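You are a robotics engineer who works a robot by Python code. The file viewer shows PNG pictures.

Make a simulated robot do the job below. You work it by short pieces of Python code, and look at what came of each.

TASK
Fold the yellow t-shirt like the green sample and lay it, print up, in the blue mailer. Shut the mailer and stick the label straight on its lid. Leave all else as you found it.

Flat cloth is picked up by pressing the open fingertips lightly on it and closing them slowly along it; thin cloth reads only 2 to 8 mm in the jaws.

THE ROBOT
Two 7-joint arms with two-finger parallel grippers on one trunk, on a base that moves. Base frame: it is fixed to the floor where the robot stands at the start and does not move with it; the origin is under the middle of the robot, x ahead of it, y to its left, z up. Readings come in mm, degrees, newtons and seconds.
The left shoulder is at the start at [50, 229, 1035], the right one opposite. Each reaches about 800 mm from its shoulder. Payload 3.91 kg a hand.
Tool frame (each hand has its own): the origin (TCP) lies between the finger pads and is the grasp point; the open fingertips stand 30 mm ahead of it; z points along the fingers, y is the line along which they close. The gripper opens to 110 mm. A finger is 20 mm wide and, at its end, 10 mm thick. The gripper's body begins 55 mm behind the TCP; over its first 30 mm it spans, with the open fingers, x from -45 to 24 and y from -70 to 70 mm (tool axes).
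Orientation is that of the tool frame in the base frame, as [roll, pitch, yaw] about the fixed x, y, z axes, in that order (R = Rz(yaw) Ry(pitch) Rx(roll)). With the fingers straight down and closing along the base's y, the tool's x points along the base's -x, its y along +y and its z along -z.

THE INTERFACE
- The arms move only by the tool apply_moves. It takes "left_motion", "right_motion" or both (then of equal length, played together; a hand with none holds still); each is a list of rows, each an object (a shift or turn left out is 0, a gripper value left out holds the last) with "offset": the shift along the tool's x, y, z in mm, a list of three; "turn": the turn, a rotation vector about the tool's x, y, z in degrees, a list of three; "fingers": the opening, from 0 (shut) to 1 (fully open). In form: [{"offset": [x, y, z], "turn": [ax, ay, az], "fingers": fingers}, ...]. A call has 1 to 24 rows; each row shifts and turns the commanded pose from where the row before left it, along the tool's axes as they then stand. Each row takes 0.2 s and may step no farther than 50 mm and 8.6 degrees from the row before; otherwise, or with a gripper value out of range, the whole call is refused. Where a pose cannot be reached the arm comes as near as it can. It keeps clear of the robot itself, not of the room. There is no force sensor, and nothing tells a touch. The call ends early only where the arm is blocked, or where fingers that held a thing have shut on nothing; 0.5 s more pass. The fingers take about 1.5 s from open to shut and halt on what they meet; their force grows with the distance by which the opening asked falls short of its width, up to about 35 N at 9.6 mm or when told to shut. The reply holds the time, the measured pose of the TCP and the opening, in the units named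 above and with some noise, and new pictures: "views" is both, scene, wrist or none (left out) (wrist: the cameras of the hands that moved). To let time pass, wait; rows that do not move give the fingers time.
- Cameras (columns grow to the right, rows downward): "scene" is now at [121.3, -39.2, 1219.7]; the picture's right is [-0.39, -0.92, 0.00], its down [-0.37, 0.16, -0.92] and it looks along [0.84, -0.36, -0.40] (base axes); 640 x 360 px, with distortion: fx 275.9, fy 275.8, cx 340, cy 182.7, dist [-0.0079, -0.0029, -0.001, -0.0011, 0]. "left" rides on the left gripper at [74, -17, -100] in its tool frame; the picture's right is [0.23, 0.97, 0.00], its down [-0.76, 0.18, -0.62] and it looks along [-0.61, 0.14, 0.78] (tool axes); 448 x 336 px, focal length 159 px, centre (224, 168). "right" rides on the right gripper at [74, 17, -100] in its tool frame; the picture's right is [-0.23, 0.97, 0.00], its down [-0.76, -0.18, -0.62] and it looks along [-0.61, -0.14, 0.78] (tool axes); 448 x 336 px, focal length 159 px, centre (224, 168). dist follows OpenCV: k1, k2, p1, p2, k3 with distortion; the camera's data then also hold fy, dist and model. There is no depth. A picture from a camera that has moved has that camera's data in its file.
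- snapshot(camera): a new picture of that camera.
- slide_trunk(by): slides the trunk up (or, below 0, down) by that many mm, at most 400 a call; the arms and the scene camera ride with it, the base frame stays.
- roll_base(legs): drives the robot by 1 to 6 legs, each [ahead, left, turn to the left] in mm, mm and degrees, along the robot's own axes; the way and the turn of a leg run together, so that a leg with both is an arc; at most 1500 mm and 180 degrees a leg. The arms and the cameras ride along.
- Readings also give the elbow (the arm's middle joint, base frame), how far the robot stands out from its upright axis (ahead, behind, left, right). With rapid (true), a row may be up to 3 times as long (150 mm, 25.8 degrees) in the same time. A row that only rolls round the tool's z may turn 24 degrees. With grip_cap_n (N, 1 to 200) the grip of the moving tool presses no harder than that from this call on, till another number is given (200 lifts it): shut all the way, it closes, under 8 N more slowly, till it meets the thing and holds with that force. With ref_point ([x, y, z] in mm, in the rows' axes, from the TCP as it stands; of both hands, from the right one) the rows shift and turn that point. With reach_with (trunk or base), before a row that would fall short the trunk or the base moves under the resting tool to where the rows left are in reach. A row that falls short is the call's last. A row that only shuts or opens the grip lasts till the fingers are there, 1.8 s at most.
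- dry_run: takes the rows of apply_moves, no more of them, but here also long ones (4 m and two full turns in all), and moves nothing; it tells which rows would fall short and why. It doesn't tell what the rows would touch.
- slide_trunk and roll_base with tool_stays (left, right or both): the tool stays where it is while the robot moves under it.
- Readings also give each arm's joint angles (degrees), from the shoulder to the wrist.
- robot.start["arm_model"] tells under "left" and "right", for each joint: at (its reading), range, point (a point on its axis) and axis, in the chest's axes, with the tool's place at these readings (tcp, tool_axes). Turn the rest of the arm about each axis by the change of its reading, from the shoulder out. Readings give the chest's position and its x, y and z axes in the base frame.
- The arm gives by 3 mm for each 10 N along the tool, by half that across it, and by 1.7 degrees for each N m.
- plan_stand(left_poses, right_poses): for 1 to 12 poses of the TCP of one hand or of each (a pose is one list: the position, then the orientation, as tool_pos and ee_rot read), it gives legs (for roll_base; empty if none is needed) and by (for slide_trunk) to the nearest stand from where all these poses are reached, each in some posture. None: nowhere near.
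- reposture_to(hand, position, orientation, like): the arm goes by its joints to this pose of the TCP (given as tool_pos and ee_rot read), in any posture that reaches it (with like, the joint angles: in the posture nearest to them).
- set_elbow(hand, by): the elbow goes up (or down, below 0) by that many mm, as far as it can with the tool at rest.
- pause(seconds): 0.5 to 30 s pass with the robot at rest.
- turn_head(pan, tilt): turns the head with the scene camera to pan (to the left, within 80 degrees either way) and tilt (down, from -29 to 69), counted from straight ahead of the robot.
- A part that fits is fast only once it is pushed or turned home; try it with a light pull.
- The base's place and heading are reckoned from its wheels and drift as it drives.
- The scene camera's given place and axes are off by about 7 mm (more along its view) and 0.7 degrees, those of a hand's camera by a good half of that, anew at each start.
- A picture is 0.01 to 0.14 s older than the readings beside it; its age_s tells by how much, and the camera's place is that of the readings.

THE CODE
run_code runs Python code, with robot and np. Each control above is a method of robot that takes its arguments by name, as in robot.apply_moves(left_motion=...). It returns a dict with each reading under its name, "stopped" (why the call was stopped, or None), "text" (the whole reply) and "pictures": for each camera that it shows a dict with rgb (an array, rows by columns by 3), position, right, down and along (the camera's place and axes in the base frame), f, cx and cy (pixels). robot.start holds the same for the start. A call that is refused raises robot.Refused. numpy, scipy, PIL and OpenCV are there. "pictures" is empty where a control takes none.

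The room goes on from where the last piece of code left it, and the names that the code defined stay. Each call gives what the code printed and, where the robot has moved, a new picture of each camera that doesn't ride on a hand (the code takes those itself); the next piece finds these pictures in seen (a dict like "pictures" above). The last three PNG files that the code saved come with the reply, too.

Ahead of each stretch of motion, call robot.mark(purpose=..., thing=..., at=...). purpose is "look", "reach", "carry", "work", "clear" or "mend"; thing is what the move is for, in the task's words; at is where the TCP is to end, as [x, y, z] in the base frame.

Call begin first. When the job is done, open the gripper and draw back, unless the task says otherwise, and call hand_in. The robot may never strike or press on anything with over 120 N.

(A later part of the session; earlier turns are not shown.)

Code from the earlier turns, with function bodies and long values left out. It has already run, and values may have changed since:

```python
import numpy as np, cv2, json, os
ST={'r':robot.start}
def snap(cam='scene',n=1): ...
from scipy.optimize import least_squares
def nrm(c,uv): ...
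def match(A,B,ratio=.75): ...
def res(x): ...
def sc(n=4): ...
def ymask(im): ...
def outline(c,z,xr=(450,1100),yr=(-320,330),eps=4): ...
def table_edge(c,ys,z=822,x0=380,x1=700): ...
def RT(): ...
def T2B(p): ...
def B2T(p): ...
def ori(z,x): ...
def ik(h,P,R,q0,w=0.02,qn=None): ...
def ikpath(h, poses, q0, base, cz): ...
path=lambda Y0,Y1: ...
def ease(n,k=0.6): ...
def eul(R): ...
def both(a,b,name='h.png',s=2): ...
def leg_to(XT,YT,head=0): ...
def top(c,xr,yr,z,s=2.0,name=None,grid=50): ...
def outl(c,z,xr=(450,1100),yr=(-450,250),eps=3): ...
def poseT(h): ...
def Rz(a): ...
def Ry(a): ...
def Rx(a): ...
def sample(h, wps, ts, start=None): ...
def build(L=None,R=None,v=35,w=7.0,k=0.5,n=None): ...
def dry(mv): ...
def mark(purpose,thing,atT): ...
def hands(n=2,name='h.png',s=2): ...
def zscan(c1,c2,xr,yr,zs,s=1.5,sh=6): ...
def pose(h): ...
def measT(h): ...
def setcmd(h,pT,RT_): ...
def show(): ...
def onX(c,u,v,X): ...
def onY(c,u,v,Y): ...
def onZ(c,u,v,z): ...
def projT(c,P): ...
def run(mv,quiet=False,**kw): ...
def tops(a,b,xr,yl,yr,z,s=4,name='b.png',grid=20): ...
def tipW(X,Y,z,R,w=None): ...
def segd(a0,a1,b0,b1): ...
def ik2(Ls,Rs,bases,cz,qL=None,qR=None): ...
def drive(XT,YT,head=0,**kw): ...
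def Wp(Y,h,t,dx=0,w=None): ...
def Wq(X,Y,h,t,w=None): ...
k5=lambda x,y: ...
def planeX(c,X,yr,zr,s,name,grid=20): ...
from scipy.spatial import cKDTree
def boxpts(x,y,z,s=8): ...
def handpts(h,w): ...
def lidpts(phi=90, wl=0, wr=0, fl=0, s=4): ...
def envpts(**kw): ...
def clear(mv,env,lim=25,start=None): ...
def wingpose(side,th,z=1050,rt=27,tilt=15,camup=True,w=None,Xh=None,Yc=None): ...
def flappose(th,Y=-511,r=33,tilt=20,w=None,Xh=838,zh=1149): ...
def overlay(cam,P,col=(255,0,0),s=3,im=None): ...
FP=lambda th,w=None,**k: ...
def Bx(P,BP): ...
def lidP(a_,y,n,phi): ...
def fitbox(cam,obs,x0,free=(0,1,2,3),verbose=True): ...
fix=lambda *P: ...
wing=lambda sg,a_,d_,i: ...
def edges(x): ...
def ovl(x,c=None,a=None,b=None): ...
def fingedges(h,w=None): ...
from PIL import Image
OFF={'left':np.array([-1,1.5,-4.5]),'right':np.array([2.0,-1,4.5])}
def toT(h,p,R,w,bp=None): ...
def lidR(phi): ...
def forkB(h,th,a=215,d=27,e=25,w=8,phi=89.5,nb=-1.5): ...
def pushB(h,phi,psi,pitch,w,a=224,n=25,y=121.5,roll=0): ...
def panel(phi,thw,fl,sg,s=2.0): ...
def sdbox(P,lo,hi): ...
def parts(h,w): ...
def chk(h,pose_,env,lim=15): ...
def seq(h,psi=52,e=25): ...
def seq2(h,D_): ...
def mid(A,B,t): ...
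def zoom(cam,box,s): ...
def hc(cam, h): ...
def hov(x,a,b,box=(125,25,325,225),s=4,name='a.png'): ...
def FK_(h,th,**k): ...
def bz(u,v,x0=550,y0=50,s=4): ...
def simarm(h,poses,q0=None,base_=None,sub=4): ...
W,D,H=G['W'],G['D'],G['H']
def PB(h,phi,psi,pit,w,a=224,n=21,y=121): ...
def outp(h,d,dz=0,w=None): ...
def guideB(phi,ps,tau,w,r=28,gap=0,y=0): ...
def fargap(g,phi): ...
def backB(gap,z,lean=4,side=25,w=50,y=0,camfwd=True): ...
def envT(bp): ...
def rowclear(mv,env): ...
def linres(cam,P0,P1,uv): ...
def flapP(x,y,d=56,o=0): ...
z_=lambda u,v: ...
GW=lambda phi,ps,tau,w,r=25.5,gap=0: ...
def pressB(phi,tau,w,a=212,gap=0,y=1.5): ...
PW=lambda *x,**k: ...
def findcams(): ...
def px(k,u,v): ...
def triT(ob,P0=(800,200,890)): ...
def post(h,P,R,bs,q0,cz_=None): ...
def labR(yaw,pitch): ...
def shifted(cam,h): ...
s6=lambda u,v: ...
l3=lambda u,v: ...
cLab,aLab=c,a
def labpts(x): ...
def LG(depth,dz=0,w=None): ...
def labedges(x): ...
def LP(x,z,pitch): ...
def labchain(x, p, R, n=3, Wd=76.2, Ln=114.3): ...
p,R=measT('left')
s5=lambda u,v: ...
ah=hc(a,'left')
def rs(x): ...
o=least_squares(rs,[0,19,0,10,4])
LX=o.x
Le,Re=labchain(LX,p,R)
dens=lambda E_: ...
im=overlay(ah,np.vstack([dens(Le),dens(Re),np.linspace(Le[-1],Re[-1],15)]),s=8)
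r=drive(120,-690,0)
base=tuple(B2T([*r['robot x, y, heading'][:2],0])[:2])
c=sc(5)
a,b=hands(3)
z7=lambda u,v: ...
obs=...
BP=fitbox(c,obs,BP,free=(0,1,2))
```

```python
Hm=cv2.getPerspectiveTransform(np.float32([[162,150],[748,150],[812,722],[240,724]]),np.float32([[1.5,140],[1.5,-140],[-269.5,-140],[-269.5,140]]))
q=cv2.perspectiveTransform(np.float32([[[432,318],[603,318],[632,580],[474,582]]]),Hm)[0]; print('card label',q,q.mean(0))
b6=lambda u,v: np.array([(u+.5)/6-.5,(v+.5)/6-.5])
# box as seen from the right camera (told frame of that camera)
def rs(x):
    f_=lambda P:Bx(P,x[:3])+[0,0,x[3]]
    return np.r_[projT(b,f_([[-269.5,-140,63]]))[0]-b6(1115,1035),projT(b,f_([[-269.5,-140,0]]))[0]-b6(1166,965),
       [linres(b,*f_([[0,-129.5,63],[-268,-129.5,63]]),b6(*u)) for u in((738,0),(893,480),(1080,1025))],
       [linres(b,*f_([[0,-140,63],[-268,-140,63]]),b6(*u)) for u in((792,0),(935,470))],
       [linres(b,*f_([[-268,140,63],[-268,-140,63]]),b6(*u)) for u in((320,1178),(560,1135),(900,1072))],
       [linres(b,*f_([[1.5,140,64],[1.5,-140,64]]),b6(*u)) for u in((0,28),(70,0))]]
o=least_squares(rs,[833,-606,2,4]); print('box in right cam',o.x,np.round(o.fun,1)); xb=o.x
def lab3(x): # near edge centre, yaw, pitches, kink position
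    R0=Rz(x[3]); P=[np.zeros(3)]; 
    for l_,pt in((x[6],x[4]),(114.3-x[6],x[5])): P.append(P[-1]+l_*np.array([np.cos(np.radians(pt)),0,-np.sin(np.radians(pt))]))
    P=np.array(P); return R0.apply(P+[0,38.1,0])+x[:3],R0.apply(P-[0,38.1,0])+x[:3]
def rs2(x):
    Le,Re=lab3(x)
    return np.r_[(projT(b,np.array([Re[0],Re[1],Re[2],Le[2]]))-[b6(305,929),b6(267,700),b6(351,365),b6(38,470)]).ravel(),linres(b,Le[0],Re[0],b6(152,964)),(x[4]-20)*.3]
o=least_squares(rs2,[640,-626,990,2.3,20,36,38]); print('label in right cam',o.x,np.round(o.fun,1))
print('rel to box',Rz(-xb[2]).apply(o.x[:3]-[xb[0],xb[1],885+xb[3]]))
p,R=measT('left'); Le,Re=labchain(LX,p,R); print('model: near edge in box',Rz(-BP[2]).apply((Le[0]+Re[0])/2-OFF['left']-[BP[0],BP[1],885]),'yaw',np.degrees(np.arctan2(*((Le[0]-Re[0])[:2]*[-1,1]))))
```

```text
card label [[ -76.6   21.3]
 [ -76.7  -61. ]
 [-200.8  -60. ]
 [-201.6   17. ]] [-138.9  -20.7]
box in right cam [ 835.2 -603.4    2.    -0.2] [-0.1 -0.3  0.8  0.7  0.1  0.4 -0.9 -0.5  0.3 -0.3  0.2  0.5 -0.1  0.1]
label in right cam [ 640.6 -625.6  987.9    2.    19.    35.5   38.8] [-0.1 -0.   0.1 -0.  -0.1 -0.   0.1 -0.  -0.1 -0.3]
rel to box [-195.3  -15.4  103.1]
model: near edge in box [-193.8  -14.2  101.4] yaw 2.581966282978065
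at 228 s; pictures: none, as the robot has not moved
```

```python
BP[2]=2.1; YL=-20.; XF=-82.; ZL=62.5
def layB(beta,p,w=None,dz=0,back=0,up=0):
    K=np.array([XF-76*np.cos(np.radians(beta)),YL,ZL+76*np.sin(np.radians(beta))+dz]); R=labR(-0.2,p)
    return K-(17.5+30+back)*R.apply([0,0,1])+up*R.apply([0,1,0]),R,w
OFF['left']=np.array([-0.5,0.5,-5.0])
LW=lambda *x,**k: toT('left',*layB(*x,**k))
def tackB(x,y,gap,fw,sd,w=0,yaw=0):
    R=Rz(yaw)*ori([np.tan(np.radians(fw)),np.tan(np.radians(sd)),-1],[1,0,0])
    cs=np.array([[sx*10,sy*(w/2+10),30] for sx in(1,-1) for sy in(1,-1)]); Q=R.apply(cs); k=Q[:,2].argmin(); low=Q[Q[:,2]<Q[k,2]+0.5].mean(0)
    return np.array([x,y,ZL+gap])-low,R,w
OFF['right']=np.array([1.5,-1,3.7])
Lf=LW(1.1,36,0); A=Lf[1].apply(np.vstack(list(handpts('left',10).values())))+Lf[0]-OFF['left']
for fw,sd in((20,0),(15,20),(10,25),(10,30),(5,30),(15,30),(0,35)):
    g_=toT('right',*tackB(-100,YL,0,fw,sd)); B=g_[1].apply(np.vstack(list(handpts('right',0).values())))+g_[0]-OFF['right']
    print(fw,sd,'gap',round(cKDTree(A).query(B)[0].min()),end=' '); post('right',g_[0],g_[1],base,ST['r']['right_joint angles'])
Lw=[LW(36,20,dz=14),LW(36,20,dz=0.5),LW(24,24),LW(12,30),LW(1.1,36)]
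simarm('left',Lw)
```

```text
20 0 gap 12 (np.float64(117.58595732804864), np.float64(-694.7387585555065)) [ 735. -631.  920.] [  82  -12 -104   37 -102   63   53] e0.3 el [ 463. -841. 1167.]
15 20 gap 25 (np.float64(117.58595732804864), np.float64(-694.7387585555065)) [ 738. -632.  921.] [ 78  -3 -93  41 -90  56  43] e0.3 el [ 470. -890. 1151.]
10 25 gap 39 (np.float64(117.58595732804864), np.float64(-694.7387585555065)) [ 741. -635.  921.] [ 77  -5 -87  32 -84  59  32] e0.4 el [ 467. -879. 1143.]
10 30 gap 41 (np.float64(117.58595732804864), np.float64(-694.7387585555065)) [ 741. -637.  920.] [ 75  -2 -85  34 -81  58  29] e0.4 el [ 467. -893. 1135.]
5 30 gap 52 (np.float64(117.58595732804864), np.float64(-694.7387585555065)) [ 743. -637.  920.] [ 76 -10 -81  18 -78  64  18] e1.2 el [ 461. -852. 1141.]
15 30 gap 29 (np.float64(117.58595732804864), np.float64(-694.7387585555065)) [ 739. -638.  920.] [ 75   2 -88  44 -85  52  37] e0.2 el [ 468. -917. 1134.]
0 35 gap 53 (np.float64(117.58595732804864), np.float64(-694.7387585555065)) [ 736. -640.  919.] [ 75 -11 -77  12 -74  68  11] e2.6 el [ 459. -847. 1139.]
left [ 645. -632.  954.] [ 21  13 -48 107 -31 -68 -33] e0.0 dq2 el [ 291. -409.  935.]
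left [ 645. -632.  941.] [ 21  13 -49 105 -33 -66 -31] e0.0 dq0 el [ 287. -408.  933.]
left [ 639. -633.  930.] [ 20  13 -49 105 -29 -68 -33] e0.0 dq1 el [ 285. -409.  932.]
left [ 636. -633.  919.] [ 21  13 -48 105 -23 -72 -36] e0.0 dq2 el [ 289. -413.  933.]
left [ 637. -633.  909.] [ 22  12 -46 104 -17 -75 -39] e0.0 dq1 el [ 297. -418.  935.]
at 228 s; pictures: none, as the robot has not moved
```

```python
TW=lambda x,gap,y=YL,fw=12,sd=30,w=0: toT('right',*tackB(x,y,gap,fw,sd,w))
pr,Rr=poseT('right'); T0=TW(-104,12)
Rw=[(np.array([645,-795,1005.]),mid(Rr,T0[1],0.25),12),(np.array([678,-750,995.]),mid(Rr,T0[1],0.5),8),(np.array([705,-705,978.]),mid(Rr,T0[1],0.75),4),(np.array([725,-665,955.]),mid(Rr,T0[1],0.95),0),T0]
Rw=[(p,R,w) for p,R,w in Rw]
mv=build(Lw,Rw,v=24,w=3)
print([list(r_.keys()) for r_ in mv['left_motion'][:1]])
clear(mv,{},lim=0)
def envShut(bp):
    e={'box':Bx(boxpts((-269.5,1.5),(-140,140),(0,62.5),3),bp[:3])}
    e['stack']=boxpts((888,1250),(-870,-348),(822,858),10); e['sample']=boxpts((535,755),(-968,-788),(822,842),10)
    return {k:cKDTree(v) for k,v in e.items()}
rowclear(mv,envShut(BP)); dry(mv)
print(robot.dry_run(right_motion=mv['right_motion']+[{'offset':(T0[1].inv().apply([0,0,-18])).tolist()}])['text'])
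```

```text
[['offset', 'turn']]
clear: {'hands': (29, 6)}
left [50, 42, 35, 27, 22, 17, 13, 10, 8, 8, 10, 11, 12, 9, 6, 3]
right [105, 100, 96, 91, 87, 81, 73, 68, 62, 55, 47, 38, 30, 23, 16, 12]
16 rows: every row is in reach
every row is in reach
at 228 s; pictures: scene
```

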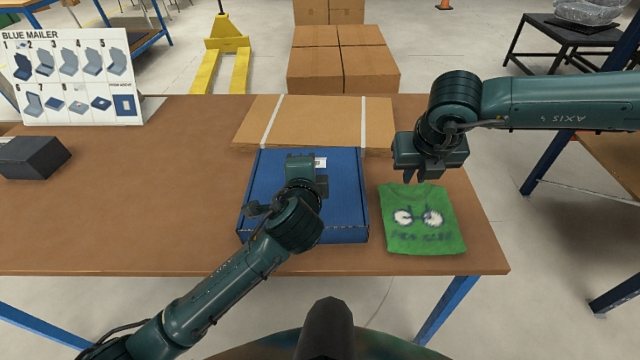

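```python
mark('carry','the label',Lw[-1][0])
run(mv)
c=sc(4); a,b=hands(3)
Image.fromarray(cv2.resize(a['rgb'][30:210,130:310],None,fx=6,fy=6,interpolation=cv2.INTER_CUBIC)).save('a.png')
```

```text
16 rows
t 232.1 stopped None chestz 1213.8
  left [ 636.5 -632.9  909. ] z [0.81, 0.03, -0.59] x [-0.03, 1.0, 0.0] w 0.0 q [22, 11, -46, 104, -17, -76, -39] elb [ 296. -418.  934.] err [-0.6 -0.3  0.1] 0.2
  right [ 736.3 -638.2  932.2] z [0.17, 0.5, -0.85] x [0.99, -0.06, 0.16] w 0.0 q [77, 3, -90, 44, -80, 54, 35] elb [ 471. -915. 1145.] err [ 0.2 -0.5 -0.1] 0.3
at 232 s; pictures: scene, h.png, a.png
```

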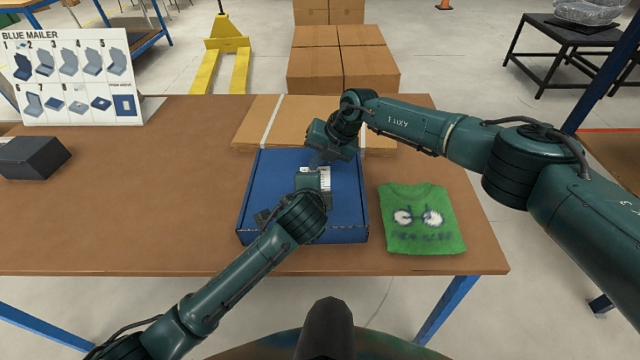

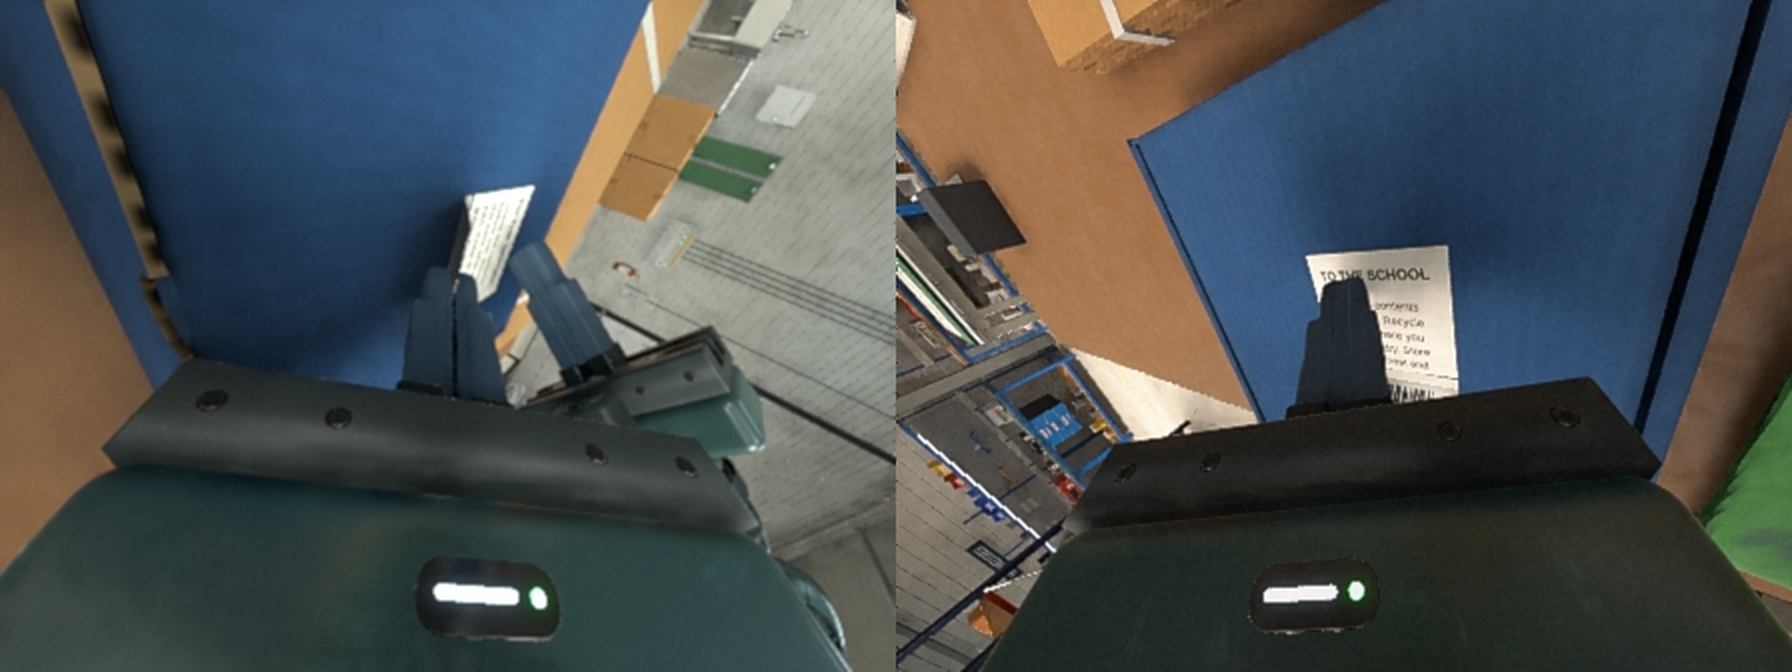

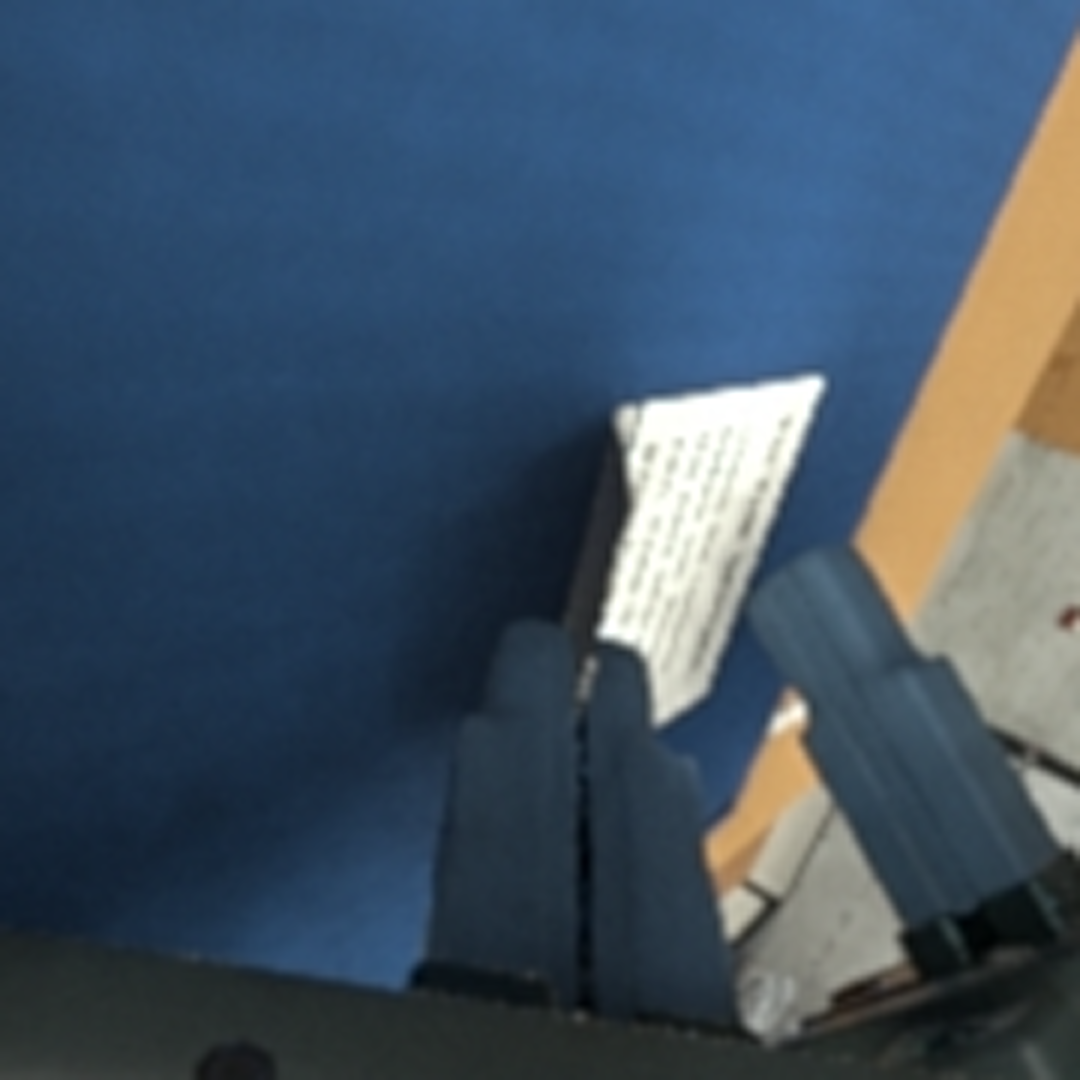

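```python
def bp_(cam,uv,z): return np.r_[least_squares(lambda p:projT(cam,np.array([[p[0],p[1],z]]))[0]-uv,[720,-620]).x,z]
r2=lambda u,v: np.array([(u-896+.5)/2-.5,(v+.5)/2-.5])
def ang(A,B): d=B-A; return round(float(np.degrees(np.arctan2(d[1],d[0]))),2)
zl=885.
FL,FR,MR=[bp_(b,r2(*u),zl) for u in((1306,255),(1448,246),(1459,385))]
B0,B1=[bp_(b,r2(*u),zl+1) for u in((1143,133),(1382,0))]; S0_,S1_=[bp_(b,r2(*u),zl) for u in((1640,430),(1757,0))]
print('label far edge',ang(FR,FL)-90,'side',ang(MR,FR),'width',np.linalg.norm(FL-FR),'| box back',ang(B1,B0)-90,'side',ang(S0_,S1_))
print(FL,FR,S0_,B0)
```

```text
label far edge 1.2399999999999949 side 2.18 width 79.61447529434653 | box back 1.3599999999999994 side 1.91
[ 752.5 -585.4  885. ] [ 754.2 -665.   885. ] [ 674.4 -740.7  885. ] [ 833.3 -479.6  886. ]
at 232 s; pictures: none, as the robot has not moved
```

```python
mark('work','press the label onto the lid',TW(-104,-3.5)[0])
run(build(None,[TW(-104,-3.5)],v=5,w=3))
a,b=hands(2)
Image.fromarray(cv2.resize(a['rgb'][30:210,130:310],None,fx=6,fy=6,interpolation=cv2.INTER_CUBIC)).save('a.png')
```

```text
4 rows
t 233.0 stopped None chestz 1214.1
  left [ 636.4 -632.7  909.7] z [0.81, 0.03, -0.59] x [-0.03, 1.0, 0.0] w 0.0 q [22, 11, -46, 104, -17, -76, -39] elb [ 297. -419.  934.] err [-0.7 -0.1  0.8] 0.1
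  right [ 735.9 -638.6  921.5] z [0.17, 0.5, -0.85] x [0.99, -0.06, 0.16] w 0.0 q [76, 2, -90, 42, -80, 53, 34] elb [ 470. -911. 1139.] err [-0.2 -0.9  4.7] 0.3
at 233 s; pictures: scene, h.png, a.png
```

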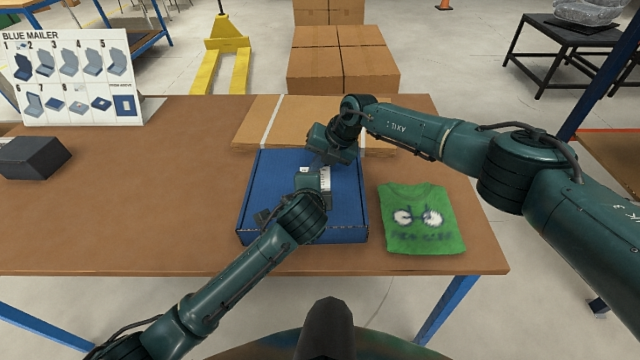

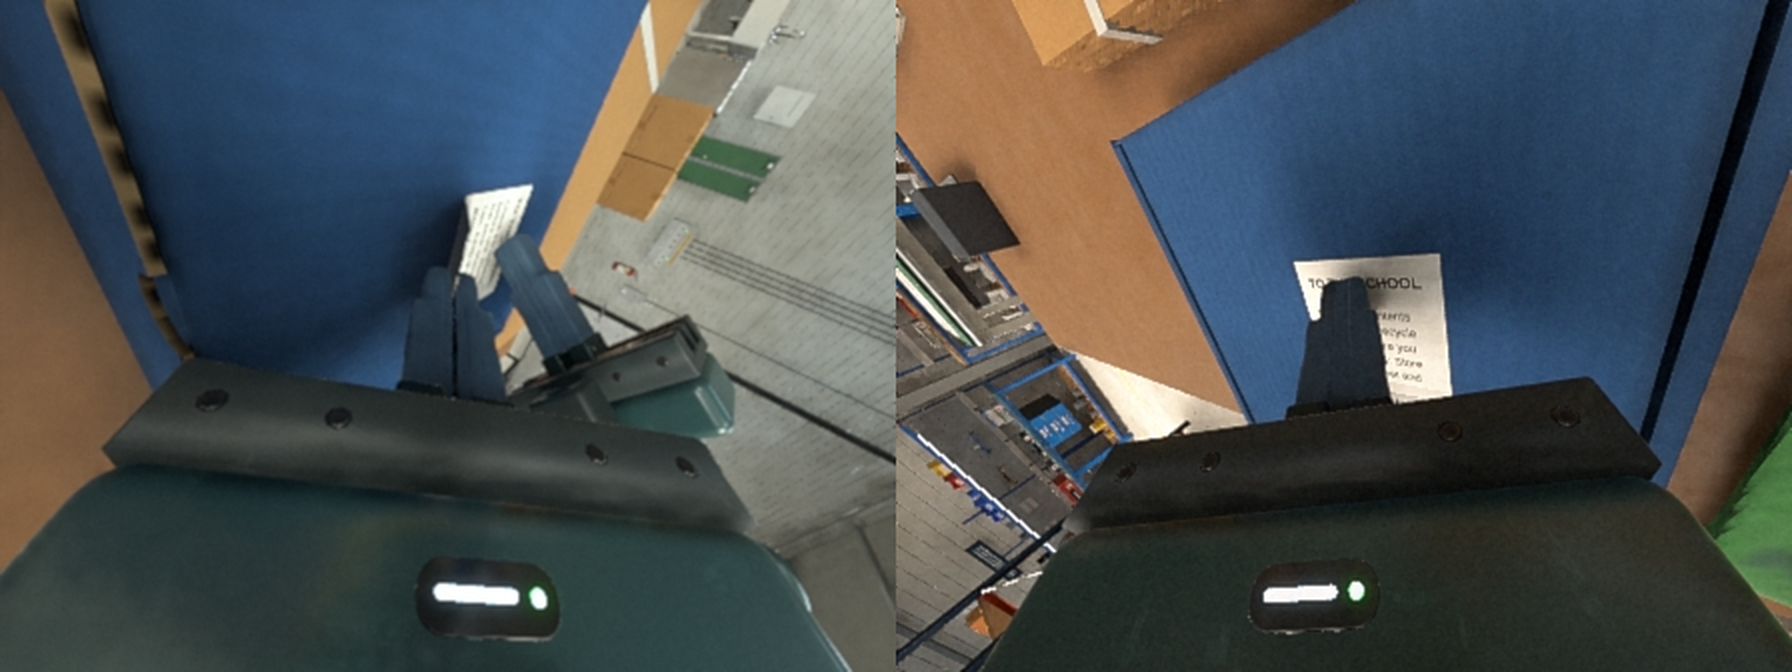

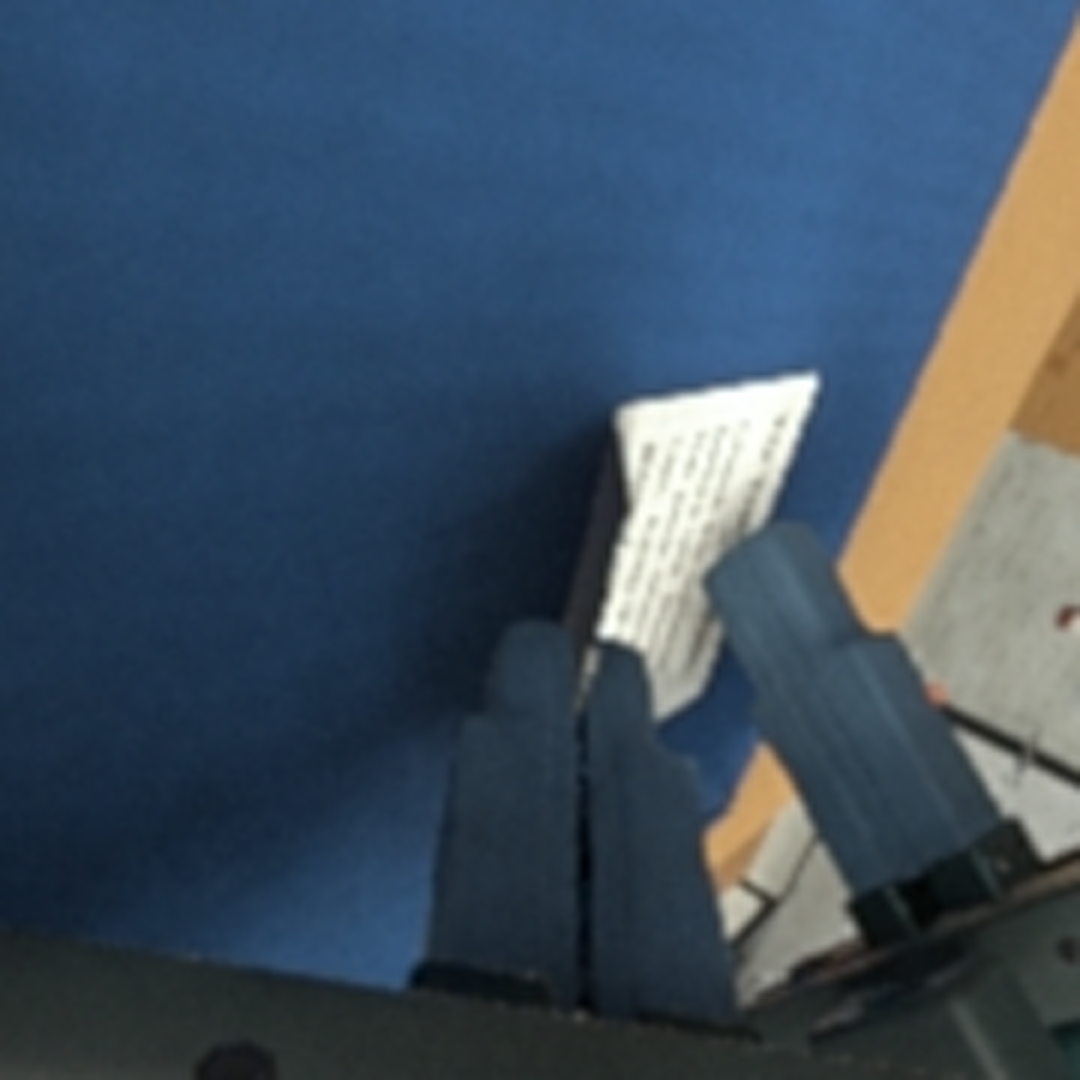

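```python
L1=LW(1.1,36,12,up=6,back=1); L2=LW(1.1,36,16,up=8,back=32)
mv=build([L1],None,v=3,n=3); 
mark('clear','the label',(595,-450,1005))
run(mv,quiet=True)
Lw=[L2,(L2[0]+[-22,45,45],labR(2,34),35),(np.array([595,-450,1005.]),labR(0,32),70)]
mv=build(Lw,None,v=24,w=4); rowclear(mv,envShut(BP)); dry(mv)
run(mv)
c=sc(4); a,b=hands(3)
Image.fromarray(cv2.resize(c['rgb'][110:260,220:400],None,fx=7,fy=7,interpolation=cv2.INTER_CUBIC)).save('c.png')
```

```text
left [8, 16, 27, 38, 49, 59, 63, 66, 68, 69, 70, 71, 71, 72]
14 rows: every row is in reach
14 rows
t 237.2 stopped None chestz 1214.0
  left [ 594.8 -450.7 1006.7] z [0.85, -0.0, -0.53] x [-0.0, 1.0, -0.01] w 69.7 q [11, 41, -21, 132, 10, -74, -48] elb [ 233. -265.  983.] err [-0.2 -0.7  1.7] 0.4
  right [ 735.9 -638.7  921.3] z [0.17, 0.5, -0.85] x [0.99, -0.06, 0.16] w 0.0 q [76, 2, -90, 42, -80, 53, 34] elb [ 469. -912. 1139.] err [-0.2 -1.   4.5] 0.2
at 237 s; pictures: scene, h.png, c.png
```

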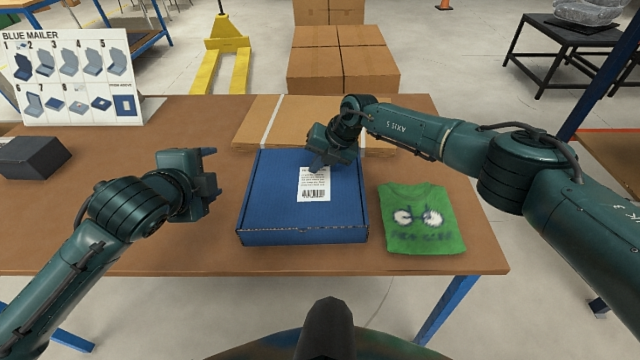

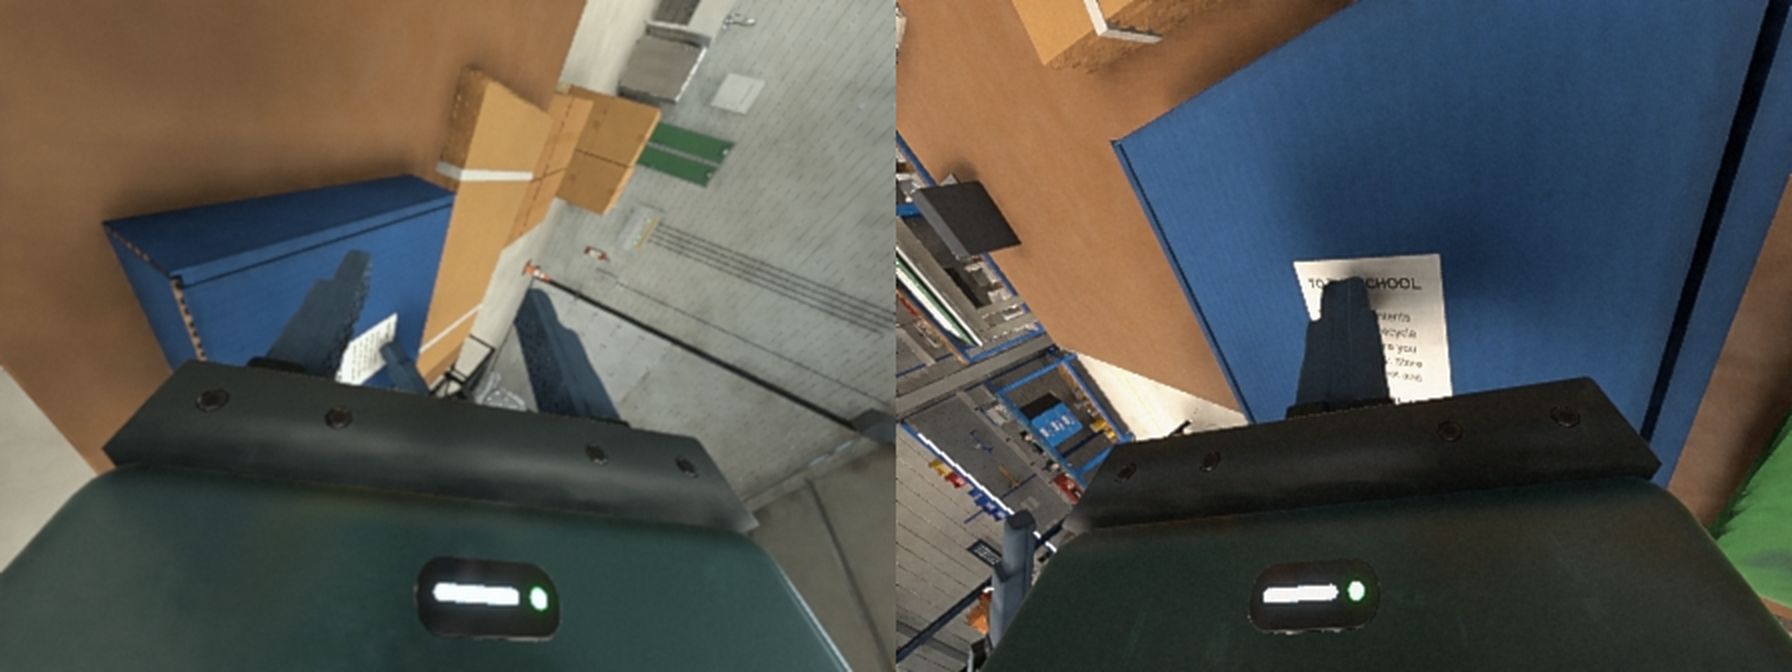

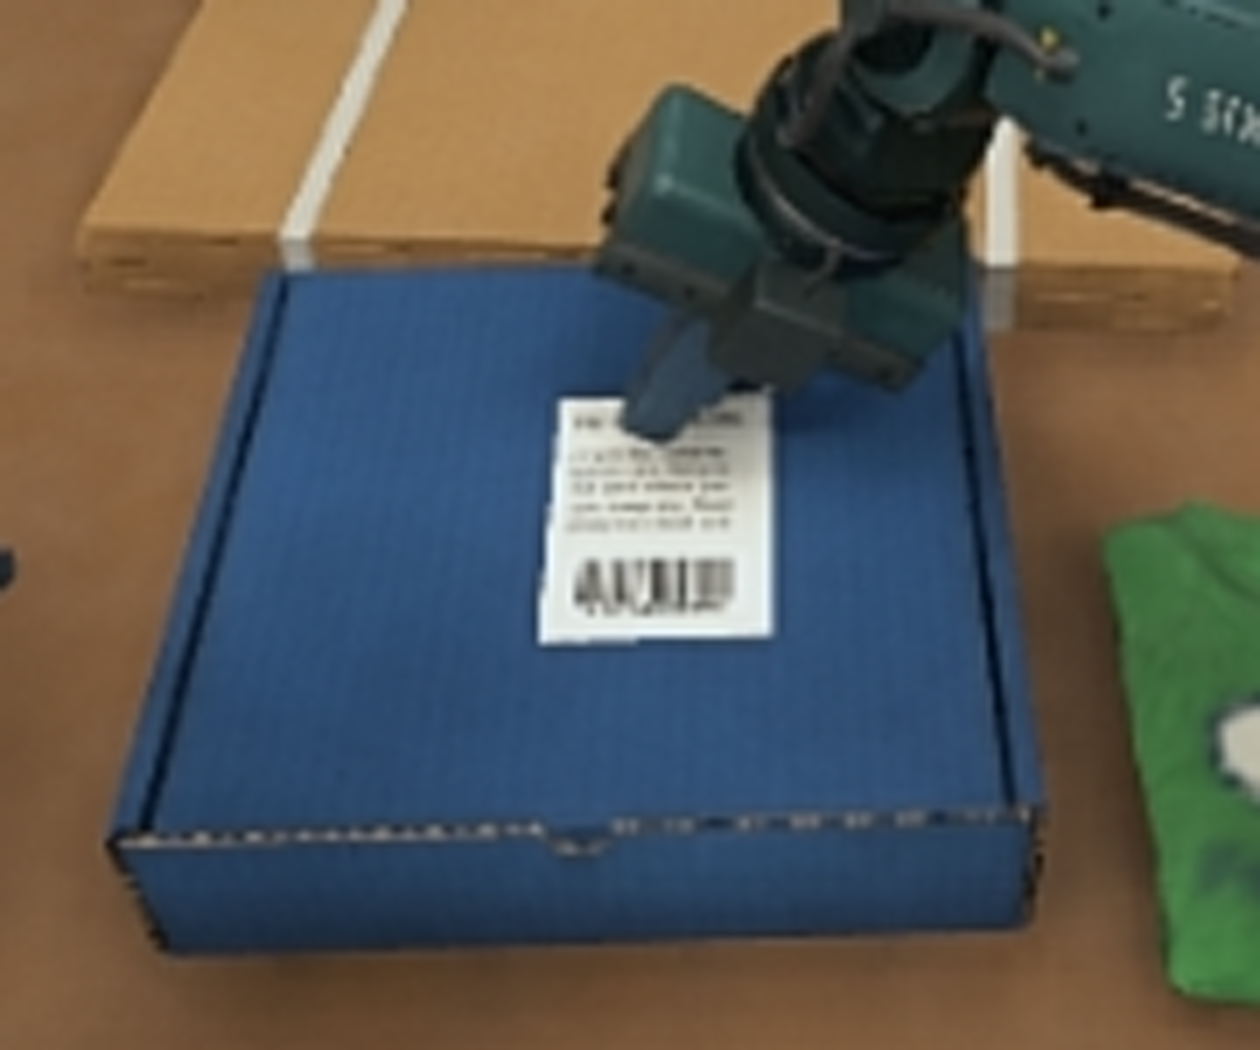

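```python
T2=lambda x,gap: toT('right',*tackB(x,YL,gap,16,0,34))
pr,Rr=poseT('right'); A=T2(-141,9)
Rw=[(pr+[-1,0,16],mid(Rr,A[1],0.08),3),((pr+A[0])/2+[0,0,15],mid(Rr,A[1],0.6),22),A,T2(-141,-2.2)]
mv=build(None,Rw,v=9,w=5.5); rowclear(mv,envShut(BP)); dry(mv)
mark('work','press the label onto the lid',Rw[-1][0])
run(mv)
b=snap('right',2); c=sc(2)
Image.fromarray(np.hstack([cv2.resize(b['rgb'],None,fx=2,fy=2,interpolation=cv2.INTER_CUBIC),cv2.resize(c['rgb'][100:268,230:398],None,fx=4,fy=4,interpolation=cv2.INTER_CUBIC)])).save('a.png')
```

```text
right [1, 5, 11, 12, 13, 14, 14, 12, 10, 6, 1, 1]
12 rows: every row is in reach
12 rows
t 239.9 stopped None chestz 1214.1
  left [ 594.6 -450.4 1006.1] z [0.85, 0.0, -0.53] x [-0.0, 1.0, -0.0] w 69.7 q [11, 41, -21, 132, 9, -73, -48] elb [ 233. -265.  983.] err [-0.4 -0.4  1.1] 0.3
  right [ 696.  -632.6  920.2] z [0.28, 0.02, -0.96] x [0.96, 0.04, 0.28] w 34.3 q [86, -6, -108, 52, -97, 65, 61] elb [ 473. -869. 1184.] err [ 0.3 -0.5  2.6] 0.4
at 240 s; pictures: scene, a.png
```

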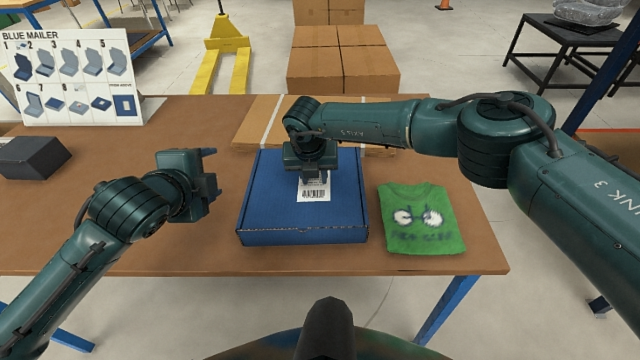

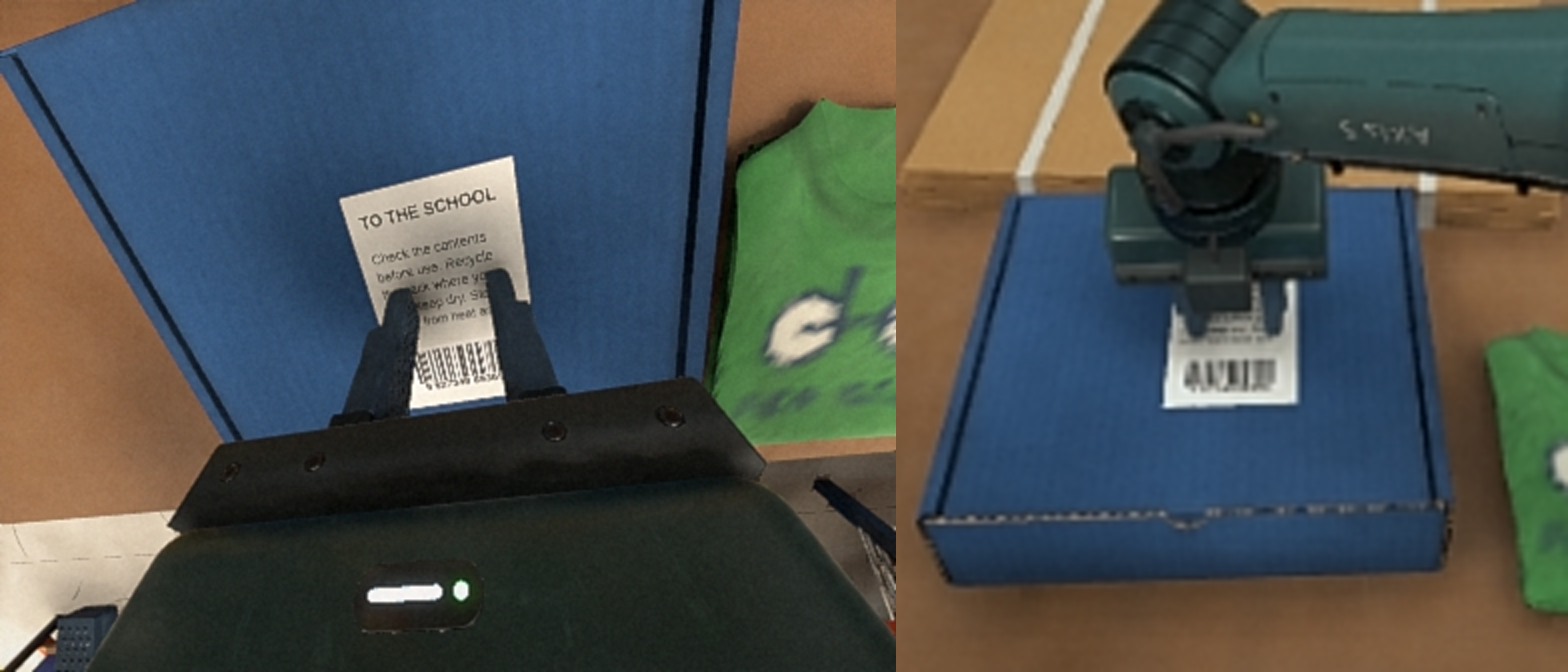

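```python
Rw=[T2(-143,6),T2(-162,10),T2(-179,6),T2(-180,-3.2)]
mv=build(None,Rw,v=9,w=5.5)
mark('work','press the label onto the lid',Rw[-1][0])
run(mv)
b=snap('right',2); c=sc(2)
Image.fromarray(np.hstack([cv2.resize(b['rgb'],None,fx=2,fy=2,interpolation=cv2.INTER_CUBIC),cv2.resize(c['rgb'][100:268,230:398],None,fx=4,fy=4,interpolation=cv2.INTER_CUBIC)])).save('a.png')
```

```text
8 rows
t 241.8 stopped None chestz 1214.2
  left [ 594.4 -450.5 1006.3] z [0.85, 0.0, -0.53] x [-0.0, 1.0, -0.0] w 69.7 q [11, 41, -21, 132, 9, -73, -48] elb [ 233. -265.  983.] err [-0.6 -0.5  1.3] 0.3
  right [ 656.6 -633.7  919.3] z [0.28, 0.02, -0.96] x [0.96, 0.04, 0.28] w 34.0 q [88, -2, -111, 66, -99, 64, 71] elb [ 477. -891. 1199.] err [-0.2 -0.1  2.7] 0.4
at 242 s; pictures: scene, a.png
```

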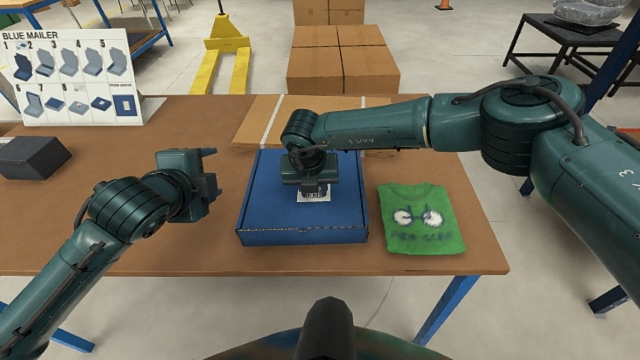

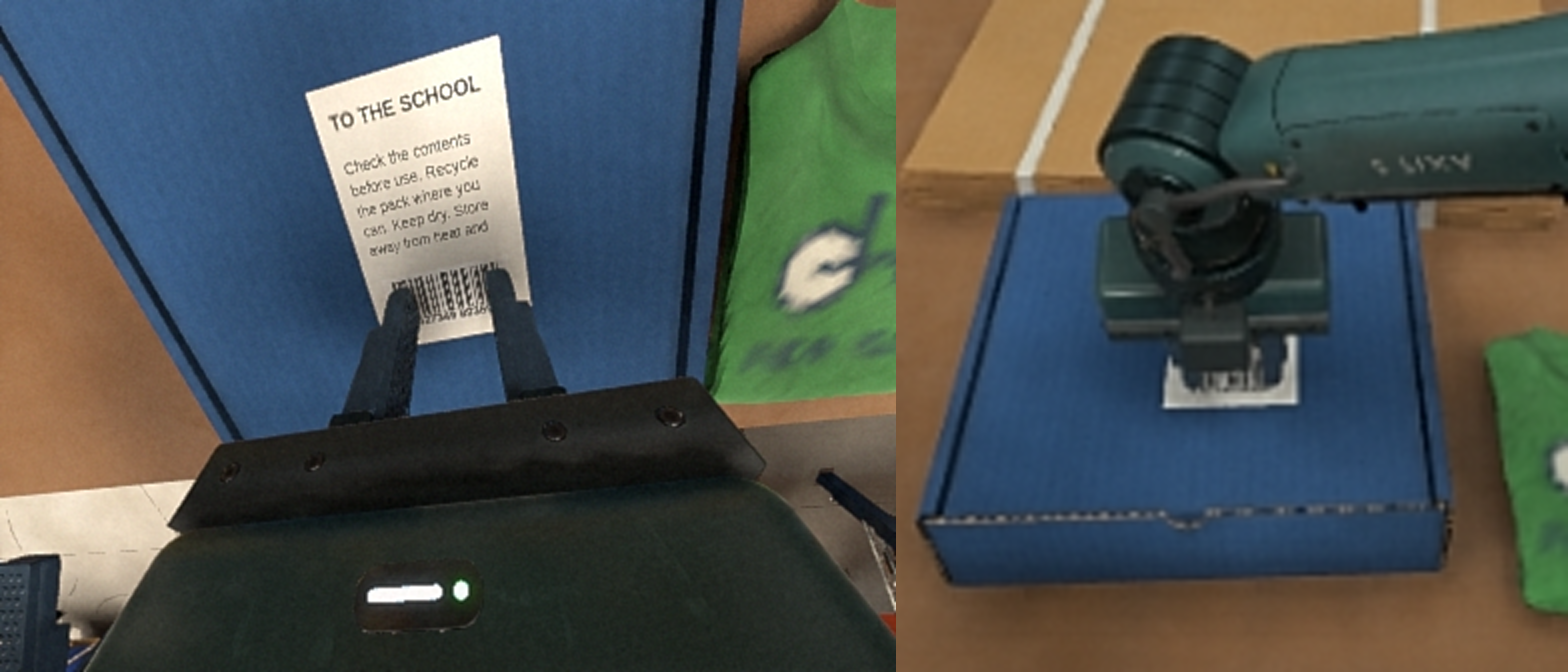

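```python
pr,Rr=poseT('right')
Rw=[(pr+[-2,0,35],Rr,36),(np.array([630,-715,1005.]),Rr,60),(np.array([575,-815,1030.]),Rr,90)]
mv=build(None,Rw,v=30,w=5.5); dry(mv)
mark('clear','the mailer with its label',Rw[-1][0])
run(mv)
c=sc(6); a,b=hands(4)
Image.fromarray(cv2.resize(c['rgb'][130:270,220:490],None,fx=6,fy=6,interpolation=cv2.INTER_CUBIC)).save('c.png')
im=top(c,(540,860),(-780,-430),885,s=3,name='a.png')
```

```text
11 rows: every row is in reach
11 rows
t 244.5 stopped None chestz 1213.4
  left [ 594.8 -450.1 1005.8] z [0.85, 0.0, -0.53] x [-0.0, 1.0, -0.0] w 69.7 q [11, 41, -21, 132, 10, -74, -48] elb [ 233. -265.  983.] err [-0.2 -0.1  0.8] 0.3
  right [ 574.1 -815.  1030.6] z [0.28, 0.01, -0.96] x [0.96, 0.03, 0.28] w 89.9 q [106, 37, -109, 114, -98, 72, 76] elb [  419. -1092.  1280.] err [-0.9  0.   0.6] 0.4
at 244 s; pictures: scene, h.png, c.png, a.png
```

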